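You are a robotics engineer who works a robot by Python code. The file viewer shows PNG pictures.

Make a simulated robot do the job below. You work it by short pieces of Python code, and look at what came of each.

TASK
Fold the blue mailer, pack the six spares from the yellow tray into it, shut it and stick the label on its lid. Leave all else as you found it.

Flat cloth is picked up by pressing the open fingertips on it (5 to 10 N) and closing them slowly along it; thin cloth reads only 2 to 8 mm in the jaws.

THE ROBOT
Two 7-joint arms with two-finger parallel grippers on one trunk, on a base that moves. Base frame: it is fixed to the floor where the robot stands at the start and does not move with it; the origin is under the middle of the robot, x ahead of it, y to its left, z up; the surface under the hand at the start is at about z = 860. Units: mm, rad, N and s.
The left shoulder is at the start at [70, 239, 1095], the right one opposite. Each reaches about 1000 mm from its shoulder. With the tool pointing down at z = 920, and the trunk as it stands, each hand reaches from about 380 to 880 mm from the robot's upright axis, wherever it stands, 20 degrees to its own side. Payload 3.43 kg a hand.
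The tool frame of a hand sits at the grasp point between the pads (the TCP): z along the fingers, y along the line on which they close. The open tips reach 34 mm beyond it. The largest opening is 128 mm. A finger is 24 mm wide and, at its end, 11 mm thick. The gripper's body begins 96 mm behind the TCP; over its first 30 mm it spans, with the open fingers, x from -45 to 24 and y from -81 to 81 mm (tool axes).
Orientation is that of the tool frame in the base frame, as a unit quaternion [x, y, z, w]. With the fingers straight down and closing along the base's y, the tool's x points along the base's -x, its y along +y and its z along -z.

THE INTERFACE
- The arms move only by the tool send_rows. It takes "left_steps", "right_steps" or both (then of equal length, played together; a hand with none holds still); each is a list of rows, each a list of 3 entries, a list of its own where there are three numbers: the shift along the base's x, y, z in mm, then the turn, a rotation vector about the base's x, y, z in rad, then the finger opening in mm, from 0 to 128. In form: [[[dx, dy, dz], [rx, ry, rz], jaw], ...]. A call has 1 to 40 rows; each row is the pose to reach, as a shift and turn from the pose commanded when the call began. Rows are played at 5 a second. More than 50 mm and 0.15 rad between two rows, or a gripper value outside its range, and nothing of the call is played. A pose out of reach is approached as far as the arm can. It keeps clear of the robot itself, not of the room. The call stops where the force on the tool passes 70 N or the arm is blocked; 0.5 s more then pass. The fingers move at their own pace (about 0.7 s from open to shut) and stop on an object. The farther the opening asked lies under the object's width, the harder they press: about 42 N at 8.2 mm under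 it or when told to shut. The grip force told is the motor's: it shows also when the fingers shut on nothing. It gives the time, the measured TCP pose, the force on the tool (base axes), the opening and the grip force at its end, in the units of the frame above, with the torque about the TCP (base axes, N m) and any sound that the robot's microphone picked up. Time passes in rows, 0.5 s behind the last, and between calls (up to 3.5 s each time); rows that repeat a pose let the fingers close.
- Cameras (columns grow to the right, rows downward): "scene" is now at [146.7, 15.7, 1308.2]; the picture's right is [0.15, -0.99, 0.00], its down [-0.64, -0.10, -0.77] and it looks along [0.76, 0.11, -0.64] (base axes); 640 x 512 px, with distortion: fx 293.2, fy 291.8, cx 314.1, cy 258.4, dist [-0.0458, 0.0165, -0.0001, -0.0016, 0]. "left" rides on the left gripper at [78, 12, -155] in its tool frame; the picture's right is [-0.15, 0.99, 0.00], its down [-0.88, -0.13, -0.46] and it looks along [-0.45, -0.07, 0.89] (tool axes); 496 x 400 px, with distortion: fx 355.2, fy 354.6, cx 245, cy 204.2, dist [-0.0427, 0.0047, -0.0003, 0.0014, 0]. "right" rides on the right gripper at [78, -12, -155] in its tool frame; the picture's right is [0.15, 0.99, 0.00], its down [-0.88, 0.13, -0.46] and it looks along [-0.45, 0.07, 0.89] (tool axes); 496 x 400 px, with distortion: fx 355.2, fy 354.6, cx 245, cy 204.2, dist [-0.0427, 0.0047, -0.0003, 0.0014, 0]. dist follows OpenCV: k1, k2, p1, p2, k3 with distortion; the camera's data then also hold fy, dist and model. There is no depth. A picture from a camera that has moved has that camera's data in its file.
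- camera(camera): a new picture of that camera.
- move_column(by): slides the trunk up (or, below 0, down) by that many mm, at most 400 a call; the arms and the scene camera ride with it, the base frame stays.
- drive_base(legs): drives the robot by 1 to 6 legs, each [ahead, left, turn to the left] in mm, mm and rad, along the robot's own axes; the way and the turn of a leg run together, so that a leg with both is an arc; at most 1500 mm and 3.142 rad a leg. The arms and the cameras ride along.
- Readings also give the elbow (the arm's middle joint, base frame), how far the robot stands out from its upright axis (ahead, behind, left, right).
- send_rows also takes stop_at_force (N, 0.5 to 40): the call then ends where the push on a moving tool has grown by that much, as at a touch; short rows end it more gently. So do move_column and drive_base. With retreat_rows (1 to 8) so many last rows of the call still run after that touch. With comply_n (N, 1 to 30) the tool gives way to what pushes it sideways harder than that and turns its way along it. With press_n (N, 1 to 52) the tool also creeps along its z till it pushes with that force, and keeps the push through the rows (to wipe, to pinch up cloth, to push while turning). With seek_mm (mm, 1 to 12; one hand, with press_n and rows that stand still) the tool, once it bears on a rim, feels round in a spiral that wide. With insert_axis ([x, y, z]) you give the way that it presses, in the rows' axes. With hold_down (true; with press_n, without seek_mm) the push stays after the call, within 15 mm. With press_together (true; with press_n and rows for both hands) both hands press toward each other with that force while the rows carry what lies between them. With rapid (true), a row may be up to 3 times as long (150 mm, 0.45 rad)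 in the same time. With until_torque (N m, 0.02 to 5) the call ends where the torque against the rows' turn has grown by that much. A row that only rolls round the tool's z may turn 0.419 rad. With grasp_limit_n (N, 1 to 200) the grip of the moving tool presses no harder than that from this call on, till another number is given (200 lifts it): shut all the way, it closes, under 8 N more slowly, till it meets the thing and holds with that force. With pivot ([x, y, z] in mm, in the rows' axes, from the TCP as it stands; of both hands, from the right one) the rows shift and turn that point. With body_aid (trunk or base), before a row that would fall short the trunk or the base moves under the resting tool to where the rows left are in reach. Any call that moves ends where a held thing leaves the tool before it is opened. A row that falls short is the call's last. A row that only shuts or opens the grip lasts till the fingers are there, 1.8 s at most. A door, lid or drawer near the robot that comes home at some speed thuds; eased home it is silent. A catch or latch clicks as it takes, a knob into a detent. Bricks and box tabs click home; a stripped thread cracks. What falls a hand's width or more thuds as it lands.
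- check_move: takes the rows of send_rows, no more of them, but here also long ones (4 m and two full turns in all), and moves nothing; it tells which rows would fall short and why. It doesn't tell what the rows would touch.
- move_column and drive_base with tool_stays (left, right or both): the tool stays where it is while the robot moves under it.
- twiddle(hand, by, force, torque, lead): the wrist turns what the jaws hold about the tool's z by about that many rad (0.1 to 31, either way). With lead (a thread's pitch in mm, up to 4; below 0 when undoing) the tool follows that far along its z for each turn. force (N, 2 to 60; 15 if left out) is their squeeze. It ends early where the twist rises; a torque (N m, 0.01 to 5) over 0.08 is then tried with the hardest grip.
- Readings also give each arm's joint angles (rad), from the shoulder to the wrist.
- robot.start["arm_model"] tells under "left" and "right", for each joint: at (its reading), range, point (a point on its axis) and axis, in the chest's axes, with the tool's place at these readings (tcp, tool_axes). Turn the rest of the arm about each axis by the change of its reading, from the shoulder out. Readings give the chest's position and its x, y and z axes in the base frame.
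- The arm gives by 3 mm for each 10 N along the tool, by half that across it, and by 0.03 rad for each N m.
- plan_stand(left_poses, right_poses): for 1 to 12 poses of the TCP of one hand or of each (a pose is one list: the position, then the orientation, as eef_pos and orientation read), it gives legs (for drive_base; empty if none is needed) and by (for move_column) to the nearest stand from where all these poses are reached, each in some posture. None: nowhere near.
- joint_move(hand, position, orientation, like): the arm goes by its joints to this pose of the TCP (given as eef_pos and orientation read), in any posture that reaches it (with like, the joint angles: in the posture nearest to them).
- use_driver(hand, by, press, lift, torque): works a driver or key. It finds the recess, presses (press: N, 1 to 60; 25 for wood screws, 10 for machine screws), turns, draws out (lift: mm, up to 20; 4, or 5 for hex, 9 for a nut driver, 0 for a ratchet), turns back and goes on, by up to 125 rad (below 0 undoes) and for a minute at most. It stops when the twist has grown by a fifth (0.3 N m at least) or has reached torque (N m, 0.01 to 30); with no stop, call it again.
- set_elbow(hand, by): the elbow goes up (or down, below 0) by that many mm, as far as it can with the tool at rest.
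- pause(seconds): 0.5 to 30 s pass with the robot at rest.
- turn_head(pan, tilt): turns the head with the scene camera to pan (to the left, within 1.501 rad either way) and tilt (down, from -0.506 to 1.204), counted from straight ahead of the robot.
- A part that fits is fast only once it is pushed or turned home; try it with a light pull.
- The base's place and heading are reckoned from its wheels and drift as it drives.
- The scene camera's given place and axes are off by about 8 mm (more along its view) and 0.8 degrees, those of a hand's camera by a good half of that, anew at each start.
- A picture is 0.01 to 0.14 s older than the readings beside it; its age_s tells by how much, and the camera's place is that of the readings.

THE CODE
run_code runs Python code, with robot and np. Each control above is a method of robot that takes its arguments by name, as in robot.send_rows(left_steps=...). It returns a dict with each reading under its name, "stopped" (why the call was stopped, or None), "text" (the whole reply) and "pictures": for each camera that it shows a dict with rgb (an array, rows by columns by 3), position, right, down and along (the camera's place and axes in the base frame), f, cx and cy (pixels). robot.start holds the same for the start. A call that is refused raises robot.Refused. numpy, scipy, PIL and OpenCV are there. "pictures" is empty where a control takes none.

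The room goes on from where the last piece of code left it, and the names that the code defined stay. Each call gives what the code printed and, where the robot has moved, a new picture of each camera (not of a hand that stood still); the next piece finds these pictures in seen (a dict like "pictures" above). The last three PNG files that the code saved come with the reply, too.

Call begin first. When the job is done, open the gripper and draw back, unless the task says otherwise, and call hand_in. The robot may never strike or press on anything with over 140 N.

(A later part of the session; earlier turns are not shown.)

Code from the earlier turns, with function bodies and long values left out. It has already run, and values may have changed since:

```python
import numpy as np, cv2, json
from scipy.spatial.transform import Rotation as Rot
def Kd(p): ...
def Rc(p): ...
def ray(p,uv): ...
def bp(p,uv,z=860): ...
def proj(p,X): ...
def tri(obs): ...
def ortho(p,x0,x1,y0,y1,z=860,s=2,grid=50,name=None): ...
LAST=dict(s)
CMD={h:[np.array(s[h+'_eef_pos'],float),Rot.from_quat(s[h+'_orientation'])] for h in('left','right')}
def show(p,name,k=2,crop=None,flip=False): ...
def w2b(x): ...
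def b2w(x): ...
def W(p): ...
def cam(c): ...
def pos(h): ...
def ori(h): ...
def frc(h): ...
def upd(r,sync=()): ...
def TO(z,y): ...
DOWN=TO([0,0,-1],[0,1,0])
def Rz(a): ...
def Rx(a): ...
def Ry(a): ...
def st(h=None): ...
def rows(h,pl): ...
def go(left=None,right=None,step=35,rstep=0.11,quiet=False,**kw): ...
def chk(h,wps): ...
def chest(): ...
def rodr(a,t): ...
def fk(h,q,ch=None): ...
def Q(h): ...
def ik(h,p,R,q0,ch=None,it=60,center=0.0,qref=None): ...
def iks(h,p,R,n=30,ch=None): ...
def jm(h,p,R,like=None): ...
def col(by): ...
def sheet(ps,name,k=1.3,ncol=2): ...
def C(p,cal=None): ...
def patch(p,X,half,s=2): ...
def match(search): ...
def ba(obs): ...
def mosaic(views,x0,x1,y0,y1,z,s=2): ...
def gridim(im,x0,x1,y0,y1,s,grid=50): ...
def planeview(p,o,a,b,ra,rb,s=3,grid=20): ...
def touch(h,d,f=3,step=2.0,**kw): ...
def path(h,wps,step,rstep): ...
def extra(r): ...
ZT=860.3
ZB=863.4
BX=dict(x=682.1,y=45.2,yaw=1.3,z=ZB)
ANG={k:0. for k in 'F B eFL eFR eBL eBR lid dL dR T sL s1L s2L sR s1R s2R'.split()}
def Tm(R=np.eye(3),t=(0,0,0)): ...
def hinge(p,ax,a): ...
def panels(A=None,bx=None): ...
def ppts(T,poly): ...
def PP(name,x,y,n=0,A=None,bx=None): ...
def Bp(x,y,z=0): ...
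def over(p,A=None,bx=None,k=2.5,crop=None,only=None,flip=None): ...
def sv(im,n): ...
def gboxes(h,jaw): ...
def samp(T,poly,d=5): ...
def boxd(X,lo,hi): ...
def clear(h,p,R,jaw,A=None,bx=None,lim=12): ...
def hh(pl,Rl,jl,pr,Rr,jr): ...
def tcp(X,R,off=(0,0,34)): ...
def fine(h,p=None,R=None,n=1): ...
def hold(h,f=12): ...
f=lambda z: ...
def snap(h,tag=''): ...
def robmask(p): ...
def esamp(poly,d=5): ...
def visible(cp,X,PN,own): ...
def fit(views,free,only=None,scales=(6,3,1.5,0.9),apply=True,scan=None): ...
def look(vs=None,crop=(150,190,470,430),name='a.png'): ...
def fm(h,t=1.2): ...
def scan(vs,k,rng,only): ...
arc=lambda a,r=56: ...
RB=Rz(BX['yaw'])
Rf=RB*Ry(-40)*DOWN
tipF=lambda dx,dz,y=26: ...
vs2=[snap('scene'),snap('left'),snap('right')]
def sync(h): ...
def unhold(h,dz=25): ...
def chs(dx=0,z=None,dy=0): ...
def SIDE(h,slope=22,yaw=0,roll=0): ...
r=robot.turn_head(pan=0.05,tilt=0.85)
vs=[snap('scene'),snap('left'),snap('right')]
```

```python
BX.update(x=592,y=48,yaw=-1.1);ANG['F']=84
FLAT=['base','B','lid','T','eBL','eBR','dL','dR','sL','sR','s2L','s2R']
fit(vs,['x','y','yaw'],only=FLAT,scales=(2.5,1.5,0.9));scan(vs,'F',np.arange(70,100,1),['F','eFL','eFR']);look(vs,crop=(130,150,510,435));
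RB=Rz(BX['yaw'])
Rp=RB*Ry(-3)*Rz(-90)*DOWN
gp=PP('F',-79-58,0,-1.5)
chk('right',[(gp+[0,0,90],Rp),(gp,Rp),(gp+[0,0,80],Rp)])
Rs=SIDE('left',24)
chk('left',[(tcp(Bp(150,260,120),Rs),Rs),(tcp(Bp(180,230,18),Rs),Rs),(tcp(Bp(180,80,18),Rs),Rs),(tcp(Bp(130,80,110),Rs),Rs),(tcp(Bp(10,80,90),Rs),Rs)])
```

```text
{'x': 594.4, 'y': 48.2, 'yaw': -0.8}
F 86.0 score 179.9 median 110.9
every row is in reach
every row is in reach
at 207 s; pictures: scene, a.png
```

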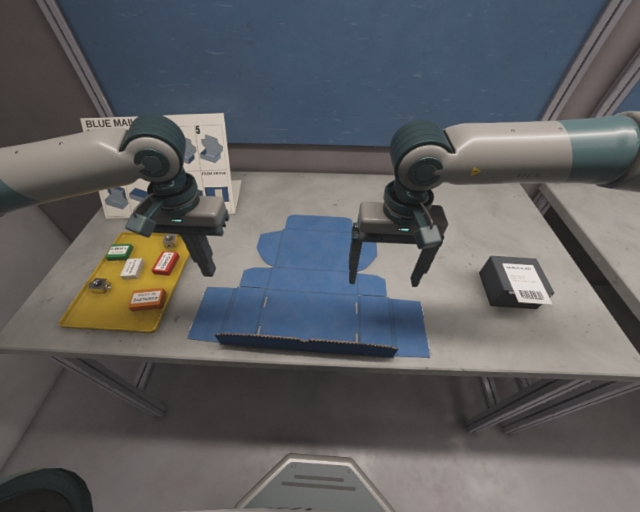

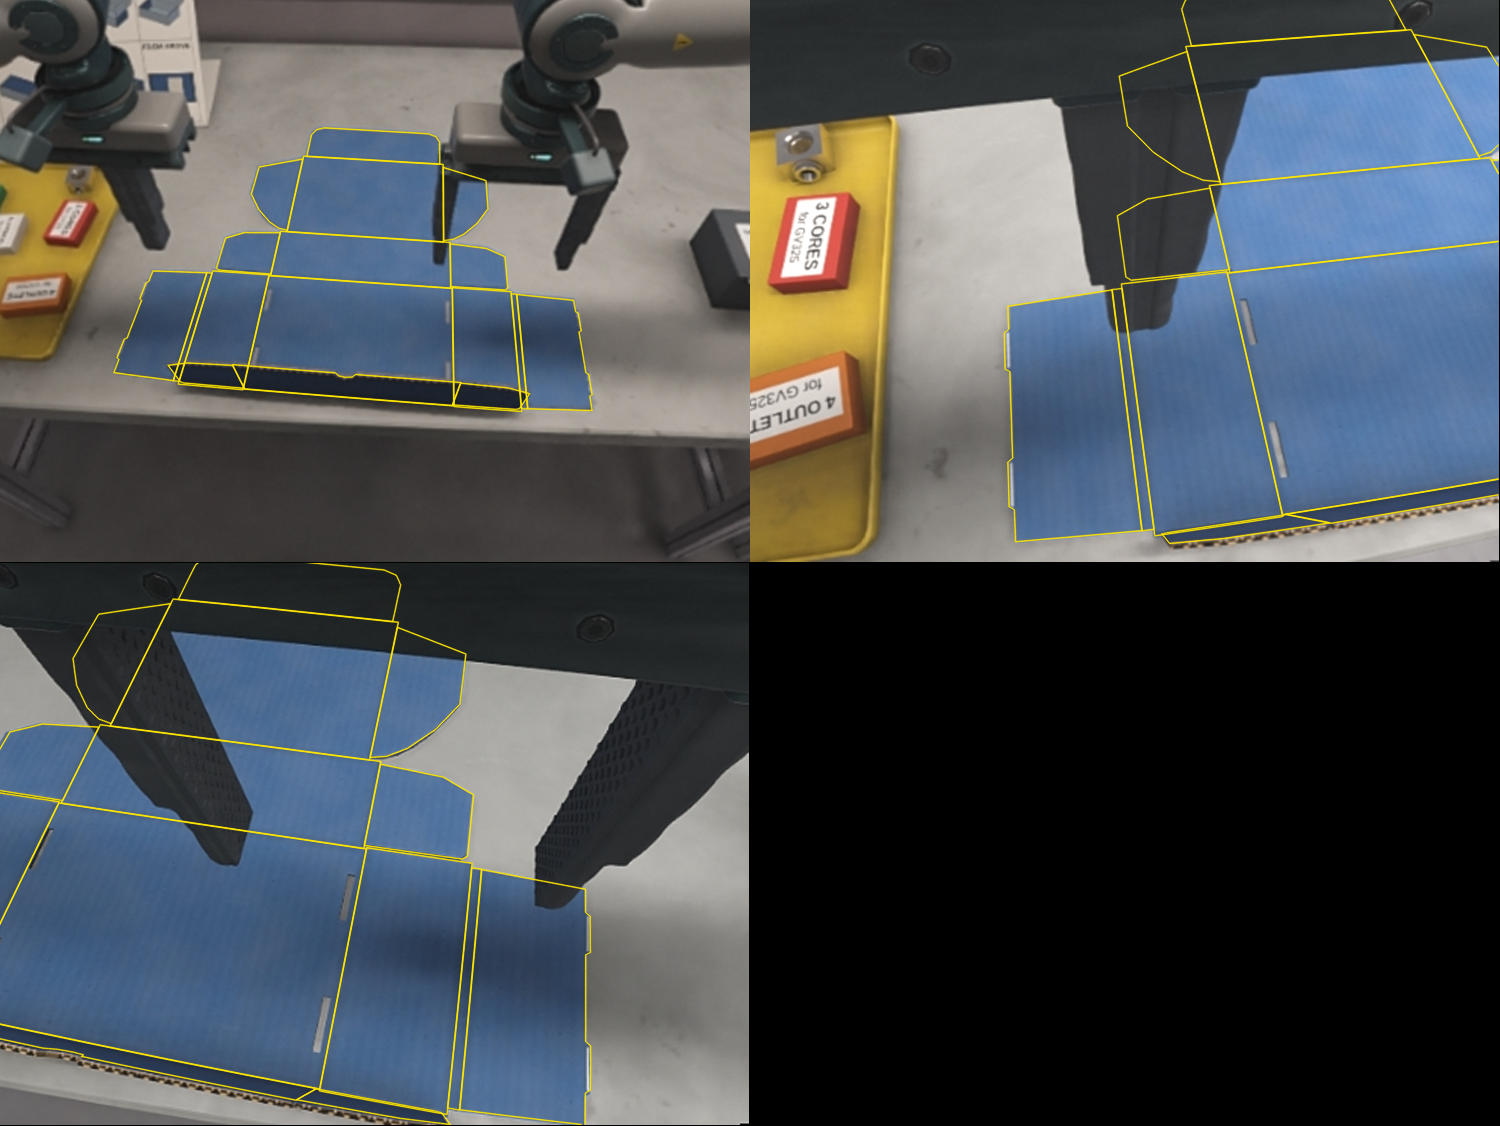

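```python
Rp=RB*Ry(-4)*Rz(-90)*DOWN
go(right=[(gp+[0,0,90],Rp,36)],left=[(tcp(Bp(170,260,90),Rs),Rs,0)])
go(right=[(gp,Rp,36)],step=20)
go(right=[(None,None,0,8)],grasp_limit_n=18)
go(right=[(gp+[0,0,70],Rp,0)],step=10)
print(Q('left'),Q('right'))
```

```text
left p [768.21 336.42 967.5 ] z [-0.02 -0.91 -0.41] y [-1.    0.02 -0.  ] F [-0.43  0.32 -0.2 ] gap 0.1 grip 32.6 t 211.9
right p [ 508.41   49.87 1009.  ] z [ 0.07 -0.   -1.  ] y [ 1.   -0.01  0.07] F [ 0.31 -0.39 -1.  ] gap 35.9 grip 0.1 t 211.9
right p [509.11  49.38 920.8 ] z [ 0.07 -0.   -1.  ] y [ 1.   -0.01  0.07] F [ 1.23 -0.43  0.  ] gap 35.9 grip 0.1 t 213.3
right p [509.42  49.4  920.6 ] z [ 0.07 -0.   -1.  ] y [ 1.   -0.01  0.07] F [-0.42 -0.41  0.6 ] gap 2.9 grip 17.2 t 216.7
right p [508.54  49.22 988.7 ] z [ 0.07 -0.   -1.  ] y [ 1.   -0.01  0.07] F [-0.32  1.12 -0.7 ] gap 2.9 grip 17.7 t 218.6
[ 1.03  0.87 -1.2   1.    2.48 -1.41  1.38] [ 1.5   0.14 -1.71  2.16 -1.78  1.52  0.48]
at 219 s; pictures: scene, right, left
```

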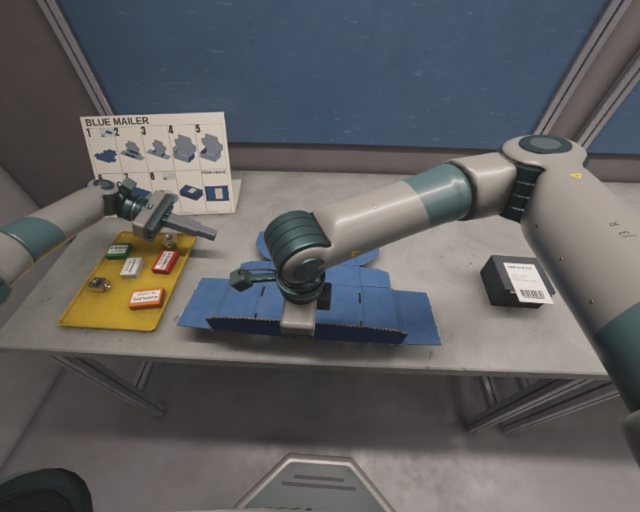

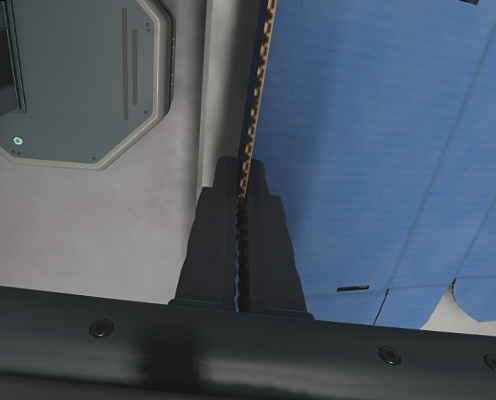

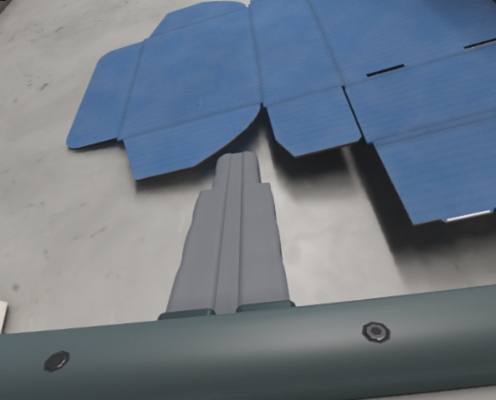

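```python
BX['pitch']=0.;BX['roll']=0.
_panels0=panels
def panels(A=None,bx=None):
    b={**BX,**(bx or {})};o=_panels0(A,bx)
    if abs(b['pitch'])+abs(b['roll'])<1e-6: return o
    T0=o['base'][0];D=T0@hinge((-79,0),(0,-1,0),b['pitch'])@hinge((0,0),(1,0,0),b['roll'])@np.linalg.inv(T0)
    return {k:(D@T,p) for k,(T,p) in o.items()}
Rp2=Ry(-12)*Rp
hf=Bp(-79,0,0)
gp2=hf+[0,0,100]+Ry(-12).apply(gp-hf)
go(right=[(gp2,Rp2,0)],step=8,rstep=0.05)
BX.update(z=ZB+99,pitch=-7);ANG['F']=86-12-7
vs=[snap('scene'),snap('left'),snap('right')]
fit(vs,['x','y','z','yaw','pitch','roll','B'],only=FLAT,scales=(8,5,2.5,1.5,0.9));look(vs,crop=(130,150,510,435));
print(PP('lid',180,100),PP('T',377,0))
```

```text
right p [ 498.38   50.68 1018.3 ] z [ 0.27 -0.   -0.96] y [ 0.96 -0.01  0.27] F [ 0.47  0.6  -0.2 ] gap 2.9 grip 17.4 t 220.1
{'x': 585.5, 'y': 60.0, 'z': 906.2, 'yaw': -1.9, 'pitch': -7.0, 'roll': -14.2, 'B': -3.4}
[762.82 149.57 844.55] [956.14  43.2  833.56]
at 220 s; pictures: scene, right, a.png
```

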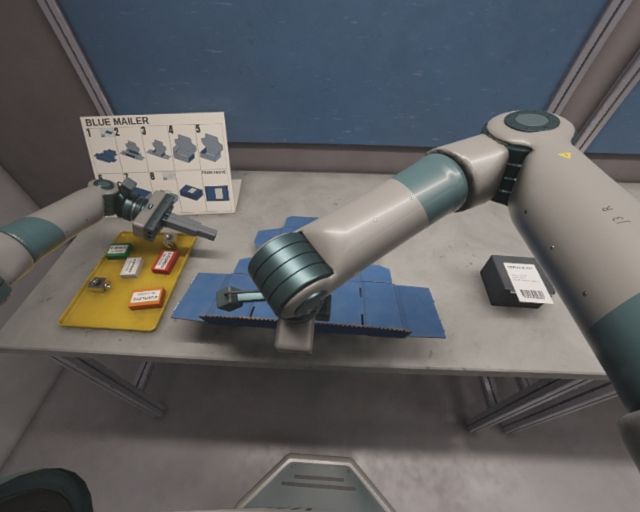

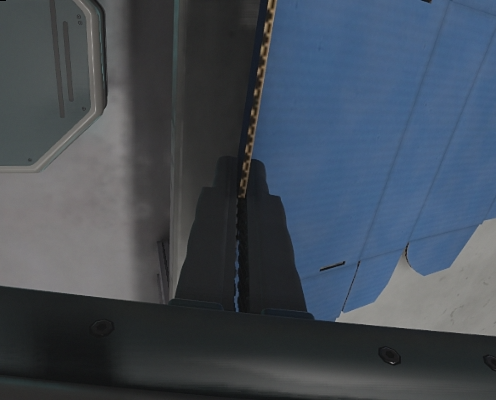

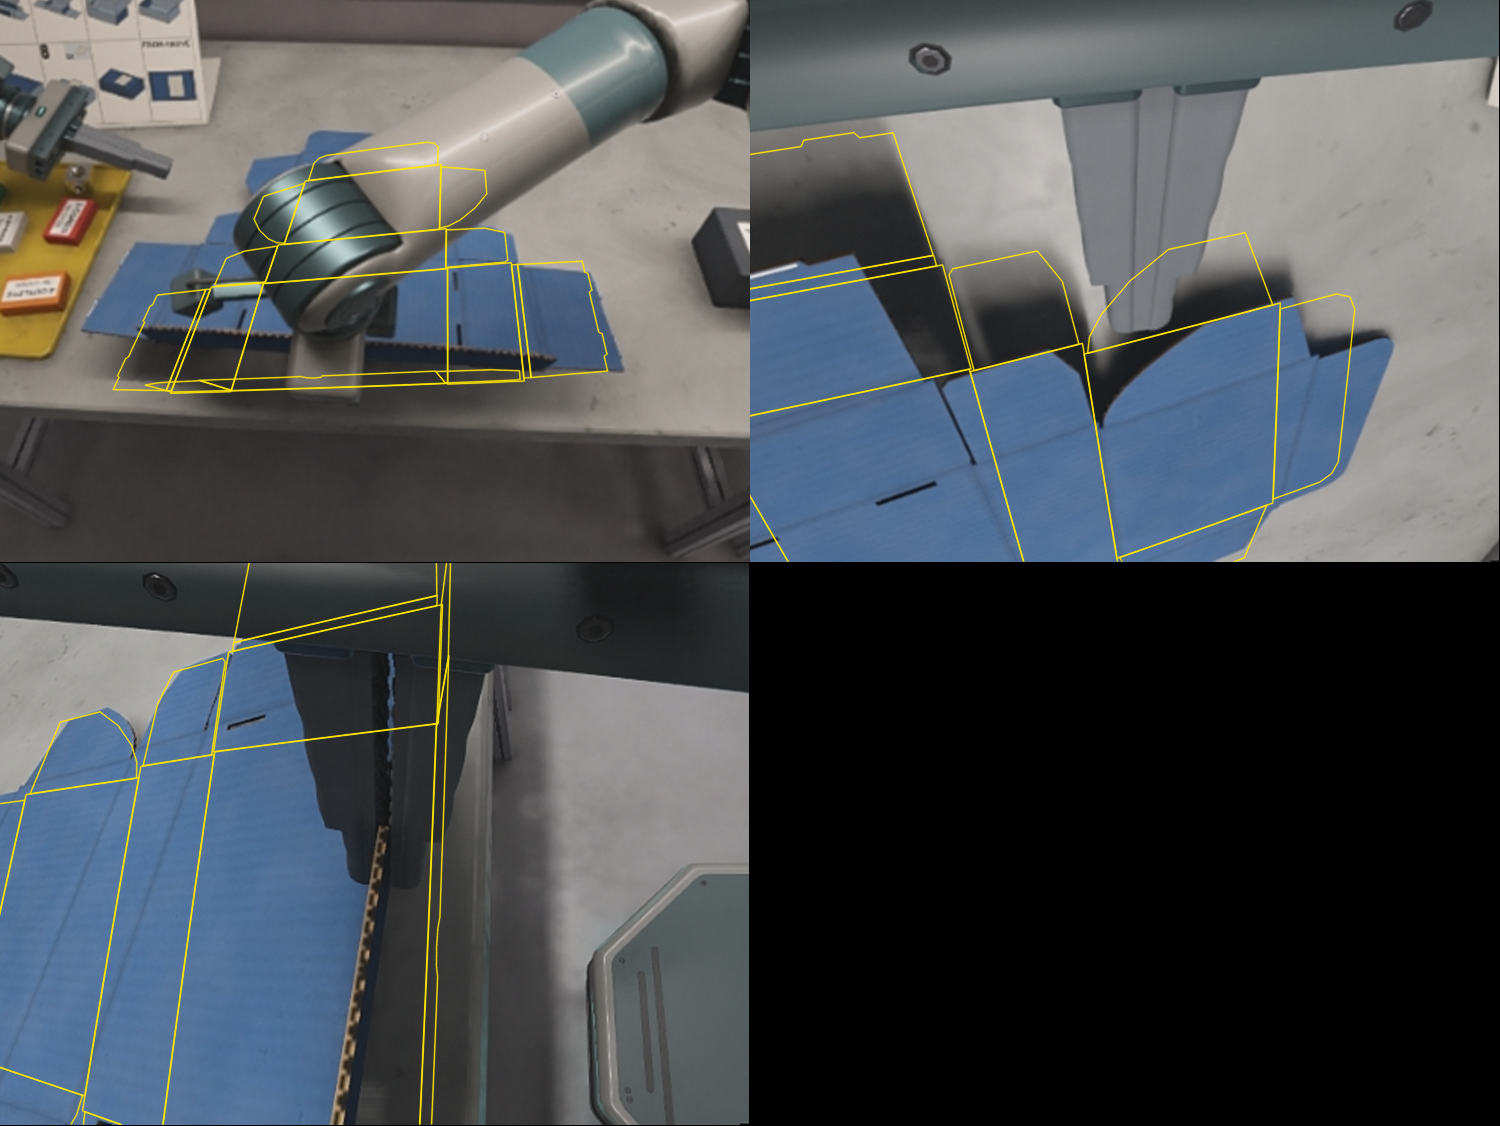

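```python
BX.update(x=594.4,y=49,z=ZB+98,yaw=-0.8,pitch=-11,roll=0);ANG['B']=0;ANG['F']=86+12+11
fit(vs,['pitch'],only=FLAT,scales=(3,1.5));fit(vs,['x','y','z','yaw','pitch','roll','B'],only=FLAT,scales=(2,1.5,0.9));look(vs,crop=(130,150,510,435));
print(PP('lid',180,100),PP('T',377,0))
```

```text
{'pitch': -12.9}
{'x': 595.1, 'y': 51.8, 'z': 960.9, 'yaw': -0.3, 'pitch': -12.9, 'roll': 0.0, 'B': 0.5}
[769.31 150.99 904.1 ] [961.25  50.07 861.88]
at 220 s; pictures: a.png
```

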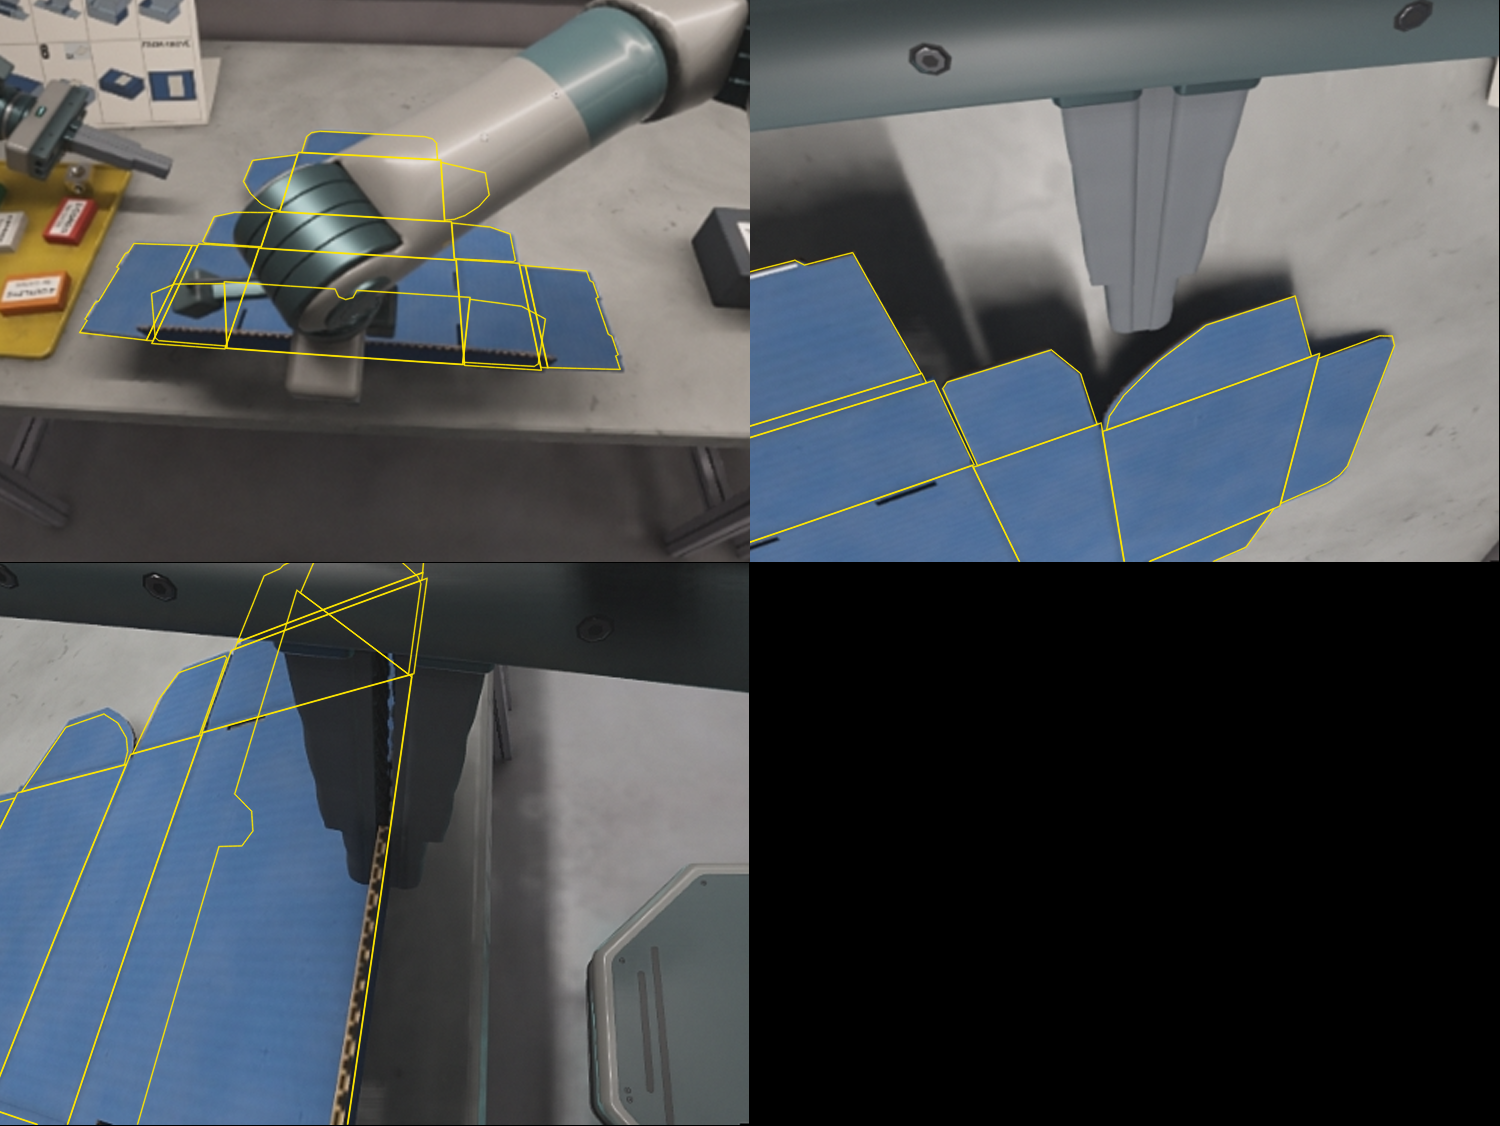

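```python
ANG['F']=60
go(right=[(gp2+[3,0,32],Ry(4)*Rp2,0)],step=8,rstep=0.05)
BX.update(z=BX['z']+32,pitch=-17)
vs=[snap('scene'),snap('left'),snap('right')]
fit(vs,['x','y','z','yaw','pitch','B'],only=FLAT,scales=(2.5,1.5,0.9))
Rs=SIDE('left',21)
X=PP('lid',172,80);X[2]=ZT+18
pu=tcp(X,Rs);print(X,clear('left',pu,Rs,0,lim=25),clear('left',pu+[0,120,8],Rs,0,lim=25))
chk('left',[(pu+[0,150,25],Rs),(pu+[0,100,5],Rs),(pu,Rs)])
look(vs,crop=(130,150,510,435));
```

```text
right p [ 499.55   51.2  1049.1 ] z [ 0.21 -0.01 -0.98] y [ 0.98 -0.01  0.21] F [-0.04  0.63 -0.4 ] gap 2.9 grip 18.0 t 221.9
{'x': 594.0, 'y': 51.5, 'z': 990.4, 'yaw': -0.2, 'pitch': -17.0, 'B': 1.1}
[755.8  131.04 878.3 ] {'B': (16.6, 'f+u'), 'lid': (11.4, 'f-u'), 'eBL': (3.8, 'body'), 'dL': (-3.0, 'f-u'), 'sL': (22.5, 'body'), 'table': (6.8, 'f+')} {'table': (14.8, 'f+')}
every row is in reach
at 222 s; pictures: scene, right, a.png
```

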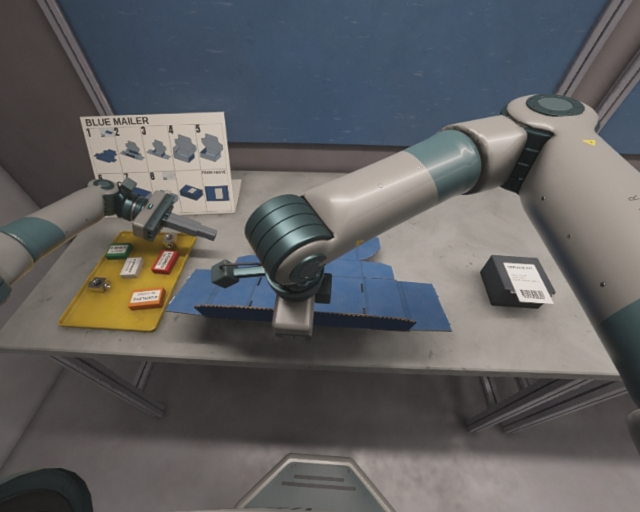

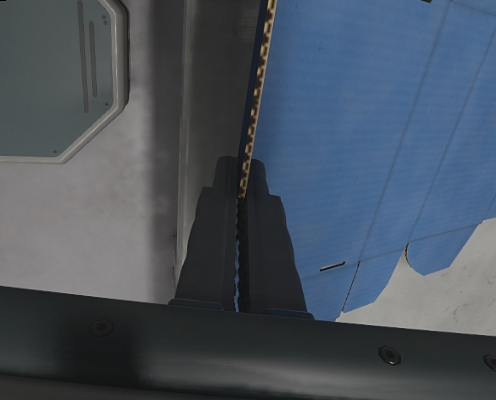

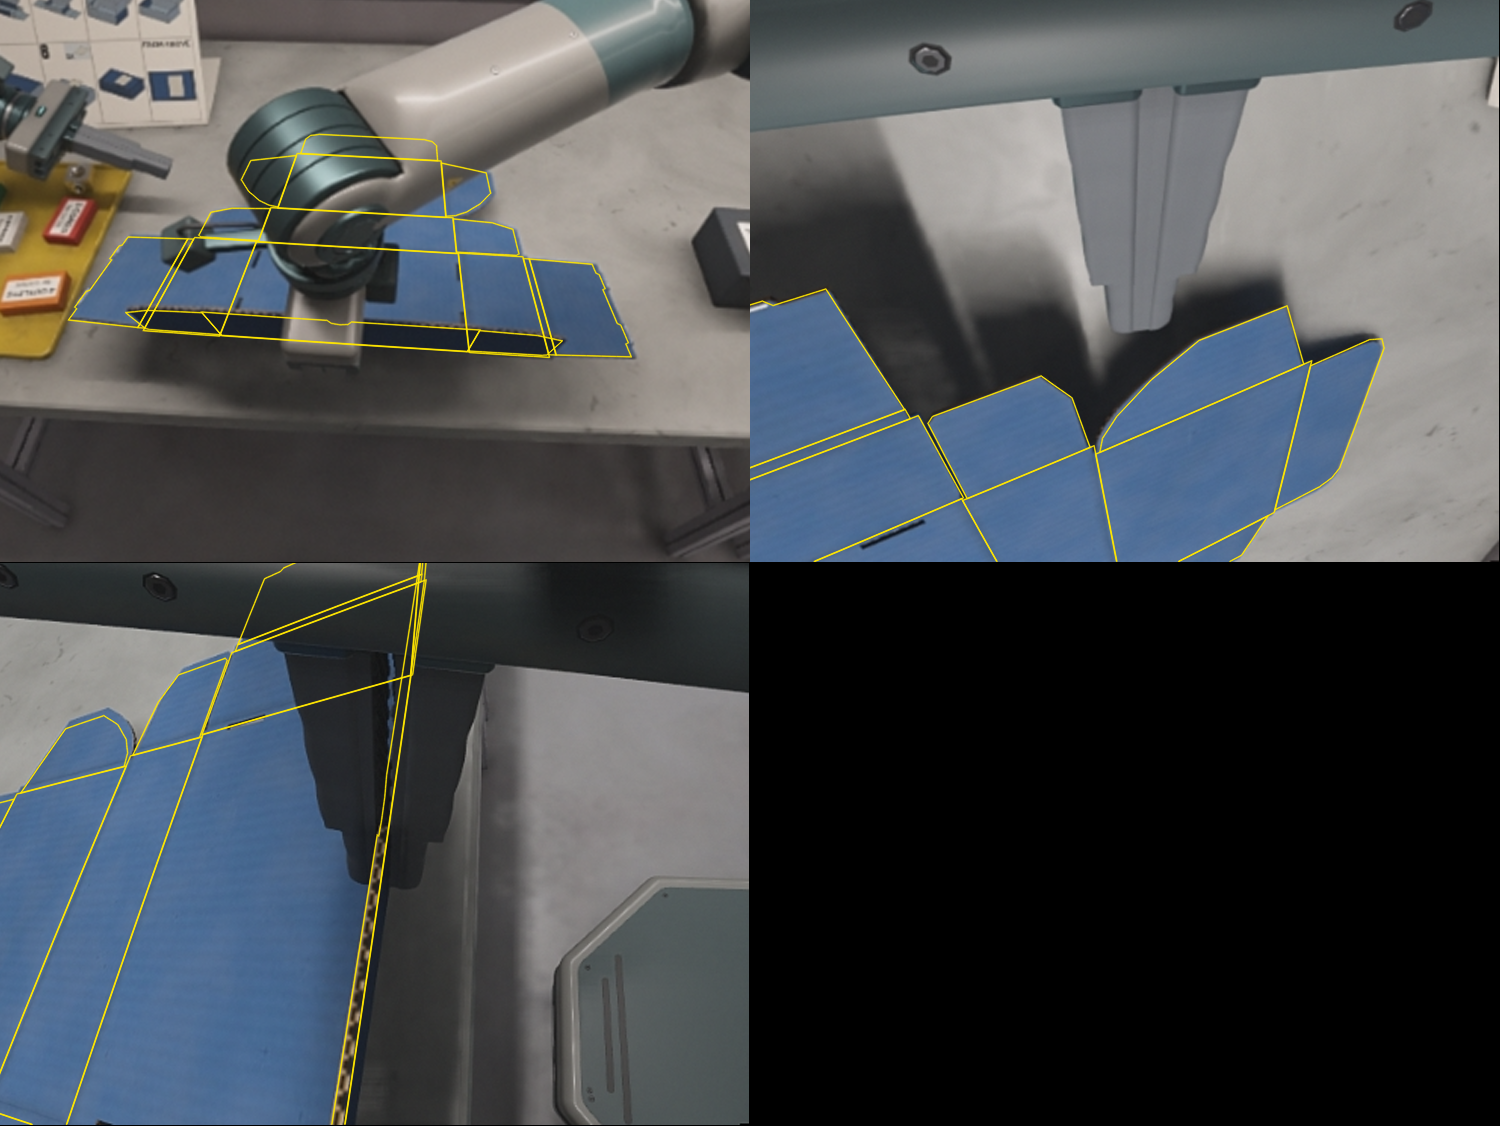

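```python
X=PP('lid',166,84);X[2]=ZT+19
pu=tcp(X,Rs)
go(left=[(pu+[0,150,25],Rs),(pu+[0,90,3],Rs),(pu,Rs)],step=15)
gp3=hf+[0,0,2]+Ry(-10).apply(gp-hf);Rp3=Ry(-10)*Rp
go(right=[((gp2+gp3)/2,Rp3,0,8),(gp3,Rp3,0,8)],left=[(pu+[8,0,8],Rs,0,8),(pu+[20,-4,14],Rs,0,8)],step=10,rstep=0.05)
BX.update(x=594.4,y=51,z=ZB+1,pitch=9);ANG['F']=86-10+9
vs=[snap('scene'),snap('left'),snap('right')]
fit(vs,['x','y','yaw','pitch','B'],only=FLAT,scales=(2.5,1.5,0.9));look(vs,crop=(130,150,510,435));
```

```text
left p [749.74 166.66 891.3 ] z [-0.   -0.93 -0.36] y [-1.  0. -0.] F [-0.74  0.71 -0.4 ] gap 0.1 grip 33.1 t 225.8
left p [769.11 160.88 904.6 ] z [ 0.   -0.93 -0.36] y [-1.  0. -0.] F [-1.25  0.75 -0.9 ] gap 0.1 grip 32.3 t 229.7
right p [500.45  51.06 920.3 ] z [ 0.24 -0.   -0.97] y [ 0.97 -0.02  0.24] F [ 1.21 -0.12 -0.1 ] gap 2.9 grip 17.8 t 229.7
{'x': 591.6, 'y': 49.3, 'yaw': -0.7, 'pitch': 14.0, 'B': 2.1}
at 230 s; pictures: scene, right, left, a.png
```

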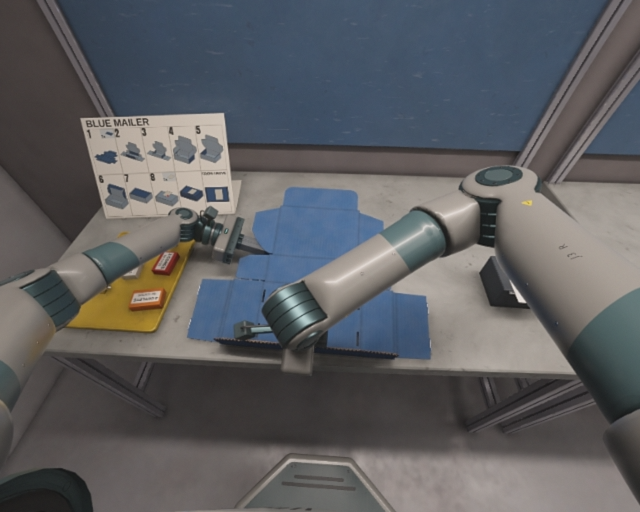

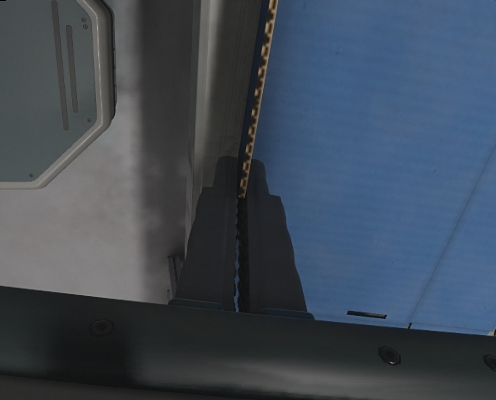

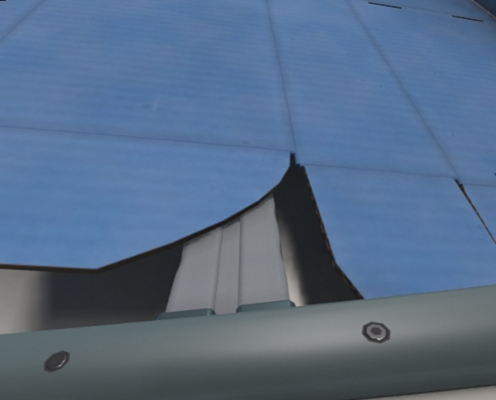

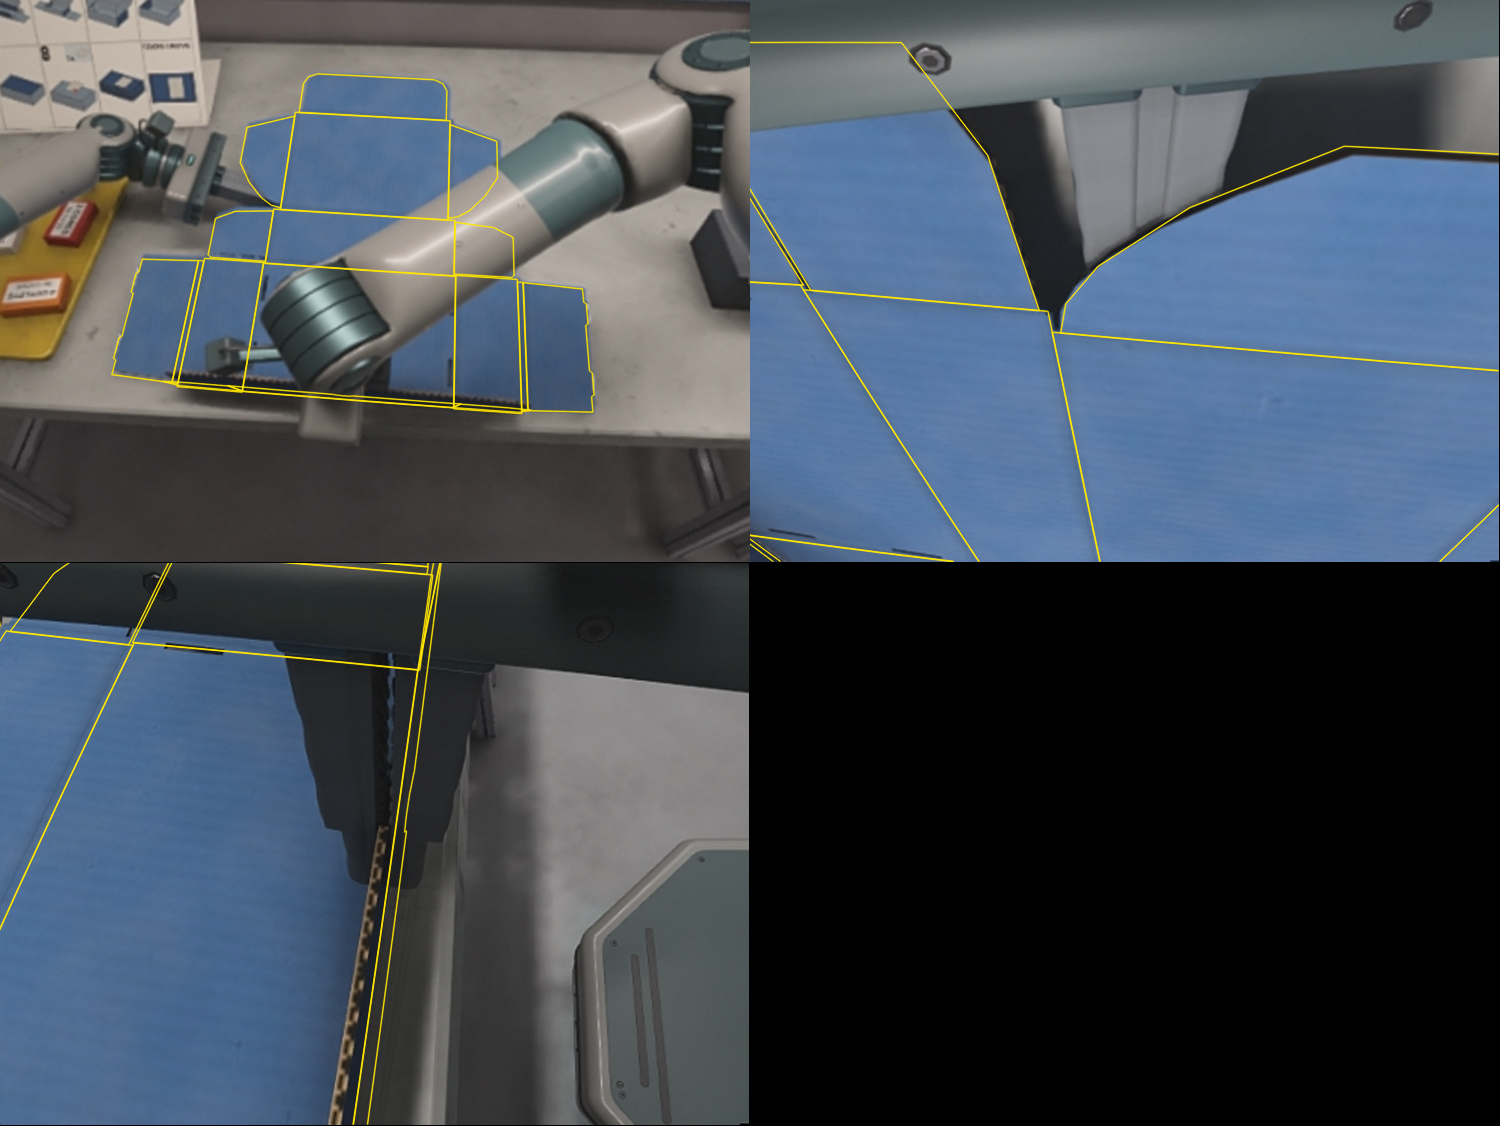

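```python
ANG['F']=90
go(right=[(gp3-[0,0,1.5],Rp3,30,4)],grasp_limit_n=200)
go(right=[(gp3+Rp3.apply([0,0,-75]),Rp3,30)],step=20)
vs=[snap('scene'),snap('left'),snap('right')]
fit(vs,['x','y','yaw','pitch','B'],only=FLAT,scales=(2.5,1.5,0.9))
RB=Rz(BX['yaw']);Rh=RB*Rz(-90)*DOWN
flat=lambda x,y,z=0:PP('base',x,y,z,bx=dict(pitch=0,roll=0,z=ZB))
go(right=[(flat(5,10,135),Rh,70),(flat(5,10,80),Rh,70),(flat(3,10,38),Rh,70)],step=10)
hold('right',22)
BX.update(pitch=0,z=ZB);ANG['B']=34;ANG['F']=85
vs=[snap('scene'),snap('left'),snap('right')]
scan(vs,'B',np.arange(20,50,1),['B','lid','T','dR','eBL','eBR'])
fit(vs,['x','y','yaw','B','lid','dL'],only=FLAT,scales=(2.5,1.5,0.9));look(vs,crop=(130,150,510,435));
```

```text
right p [499.68  50.13 918.  ] z [ 0.24 -0.   -0.97] y [ 0.97 -0.02  0.24] F [ 0.41 -0.01  0.5 ] gap 29.9 grip 0.0 t 230.9
right p [480.51  51.19 993.8 ] z [ 0.24 -0.   -0.97] y [ 0.97 -0.02  0.24] F [-0.15 -0.17 -0.8 ] gap 29.9 grip 0.0 t 232.3
{'x': 590.2, 'y': 50.3, 'yaw': -0.8, 'pitch': 9.0, 'B': 3.7}
right p [594.82  61.97 901.2 ] z [ 0.02 -0.   -1.  ] y [ 1.   -0.01  0.02] F [ 1.71 -0.97  8.  ] gap 69.9 grip 0.9 t 237.5
[]
right p [593.21  60.95 897.1 ] z [ 0. -0. -1.] y [ 1.   -0.01  0.  ] F [ 0.6  -3.57 21.4 ] gap 69.9 grip 0.4 t 238.9
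B 35.0 score 38.9 median 10.3
{'x': 586.9, 'y': 48.6, 'yaw': -1.6, 'B': 33.9, 'lid': 1.8, 'dL': 5.0}
at 239 s; pictures: scene, right, a.png
```

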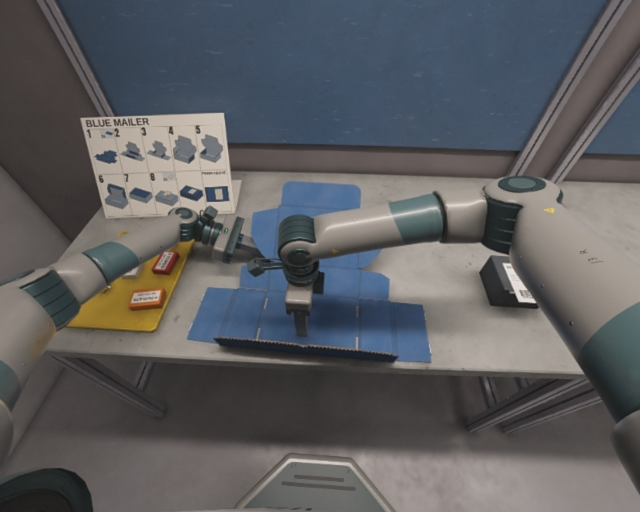

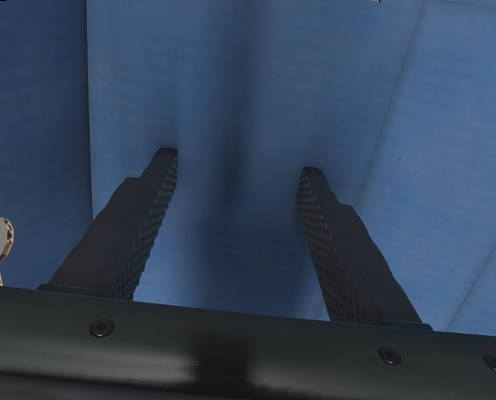

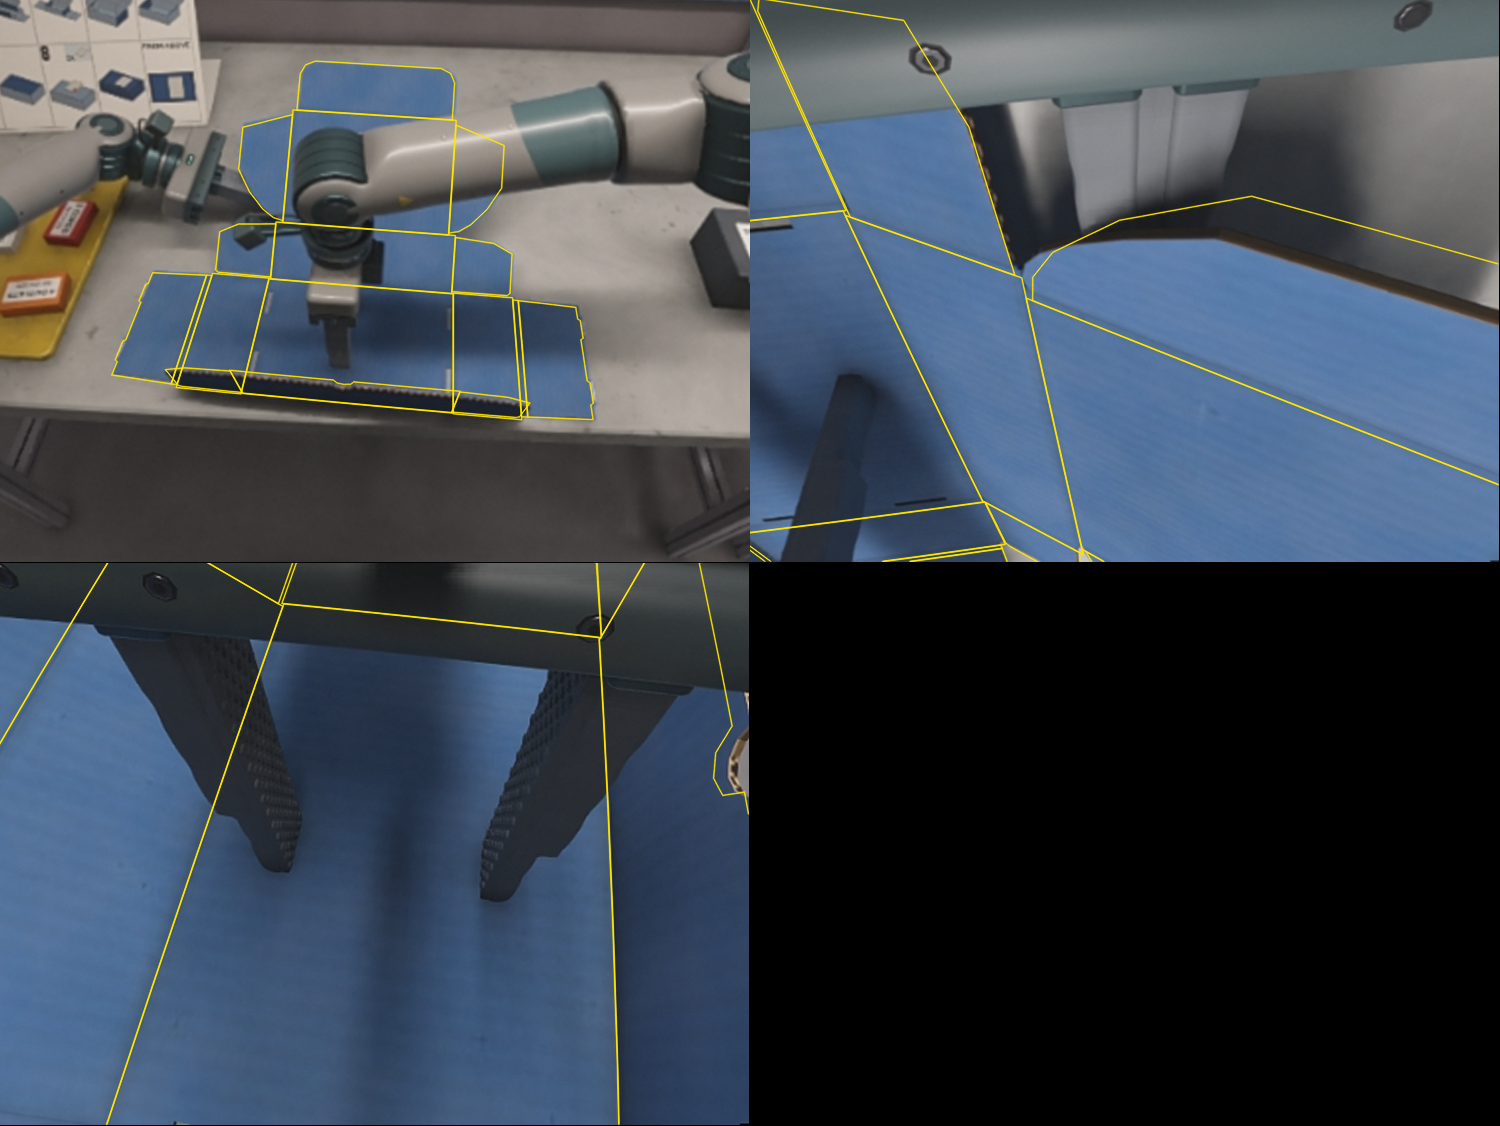

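```python
def pushpose(name,x,y,R,A=None,gap=0,jaw=0,side=1):
    "TCP so that the fingertip block touches the panel's outer (side=1) or inner (side=-1) face at (x,y)"
    T=panels(A)[name][0];n=T[:3,2]*side;X=(T@np.array([x,y,-3 if side==1 else 0,1.]))[:3]-n*gap
    nt=R.inv().apply(n);sup=abs(nt[0])*12+abs(nt[1])*(11+jaw/2)
    return X-n*sup-R.apply([0,0,34])
ANG.update(lid=0,dL=0)
tab=[(40,17,0,82),(50,12,8,80),(60,12,14,76),(70,15,16,72),(80,18,16,70)]
wl=[]
for th,al,ps,y in tab:
    R=SIDE('left',al,-ps);p=pushpose('lid',184,y,R,dict(B=th));wl.append((p,R))
    print(th,p,clear('left',p,R,0,dict(B=th),lim=20),clear('right',pos('right'),ori('right'),70,dict(B=th),lim=30))
print(pos('left'));chk('left',wl)
```

```text
40 [761.47 158.43 926.38] {'lid': (-2.6, 'f+'), 'dL': (-7.7, 'f+u')} {'base': (-0.4, 'f-'), 'B': (26.8, 'f+'), 'table': (2.7, 'f-')}
50 [755.66 157.01 938.59] {'lid': (2.2, 'f+'), 'dL': (-2.4, 'f+u')} {'base': (-0.4, 'f-'), 'B': (26.8, 'f+'), 'table': (2.7, 'f-')}
60 [745.43 152.62 952.08] {'lid': (3.2, 'f+'), 'dL': (3.4, 'f+u')} {'base': (-0.4, 'f-'), 'B': (26.8, 'f+'), 'table': (2.7, 'f-')}
70 [730.23 148.33 964.81] {'B': (19.8, 'f+'), 'lid': (3.6, 'f+'), 'dL': (5.5, 'f+u')} {'base': (-0.4, 'f-'), 'B': (26.8, 'f+'), 'table': (2.7, 'f-')}
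80 [711.86 146.34 974.46] {'B': (18.9, 'f+'), 'lid': (3.4, 'f+'), 'dL': (7.1, 'f+u')} {'base': (-0.4, 'f-'), 'B': (26.8, 'f+'), 'lid': (29.2, 'body'), 'table': (2.7, 'f-')}
[769.03 160.59 904.8 ]
every row is in reach
at 239 s; pictures: scene
```

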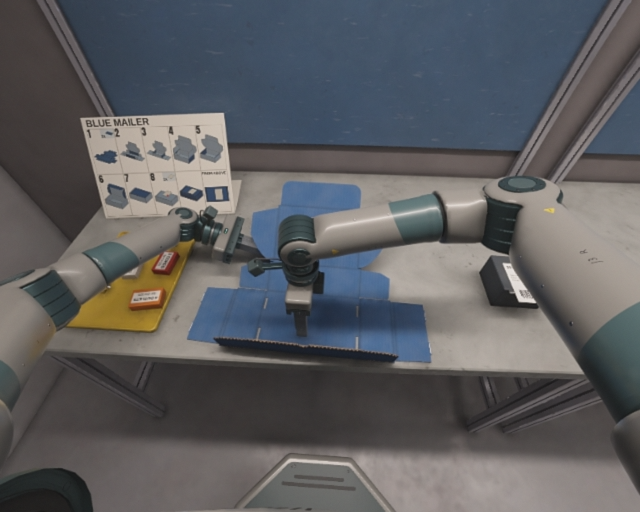

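```python
go(left=wl,step=6,rstep=0.05);st('right')
ANG['B']=80
vs=[snap('scene'),snap('left'),snap('right')]
fit(vs,['x','y','yaw','B','lid'],only=FLAT,scales=(2.5,1.5,0.9));look(vs,crop=(130,100,510,385),name='b.png')
R=SIDE('left',14,-6)
go(left=[wl[3],wl[2],wl[1],(pushpose('lid',184,82,R,dict(B=33)),R)],step=8,rstep=0.05)
vs=[snap('scene'),snap('left'),snap('right')]
scan(vs,'B',np.arange(30,70,1),['B','lid','T','dR','eBL','eBR'])
fit(vs,['x','y','yaw','B','lid','dL'],only=FLAT,scales=(2,1.5,0.9));look(vs,crop=(130,100,510,385));
```

```text
left p [710.87 146.57 975.1 ] z [-0.28 -0.91 -0.31] y [-0.95  0.3   0.  ] F [ 2.25  1.47 -2.  ] gap 0.1 grip 32.4 t 243.2
right p [593.23  61.04 897.1 ] z [ 0.   -0.01 -1.  ] y [ 1.   -0.01  0.  ] F [ 0.36 -3.72 21.9 ] gap 69.9 grip 0.6 t 243.2
{'x': 585.8, 'y': 48.0, 'yaw': -1.4, 'B': 75.4, 'lid': 6.6}
left p [769.97 158.28 916.1 ] z [-0.13 -0.96 -0.24] y [-0.99  0.13  0.  ] F [-0.02  0.32  0.1 ] gap 0.1 grip 32.5 t 246.9
B 40.0 score 57.2 median 31.1
{'x': 587.0, 'y': 49.0, 'yaw': -1.5, 'B': 39.6, 'lid': 10.4, 'dL': 10.9}
at 247 s; pictures: scene, left, b.png, a.png
```

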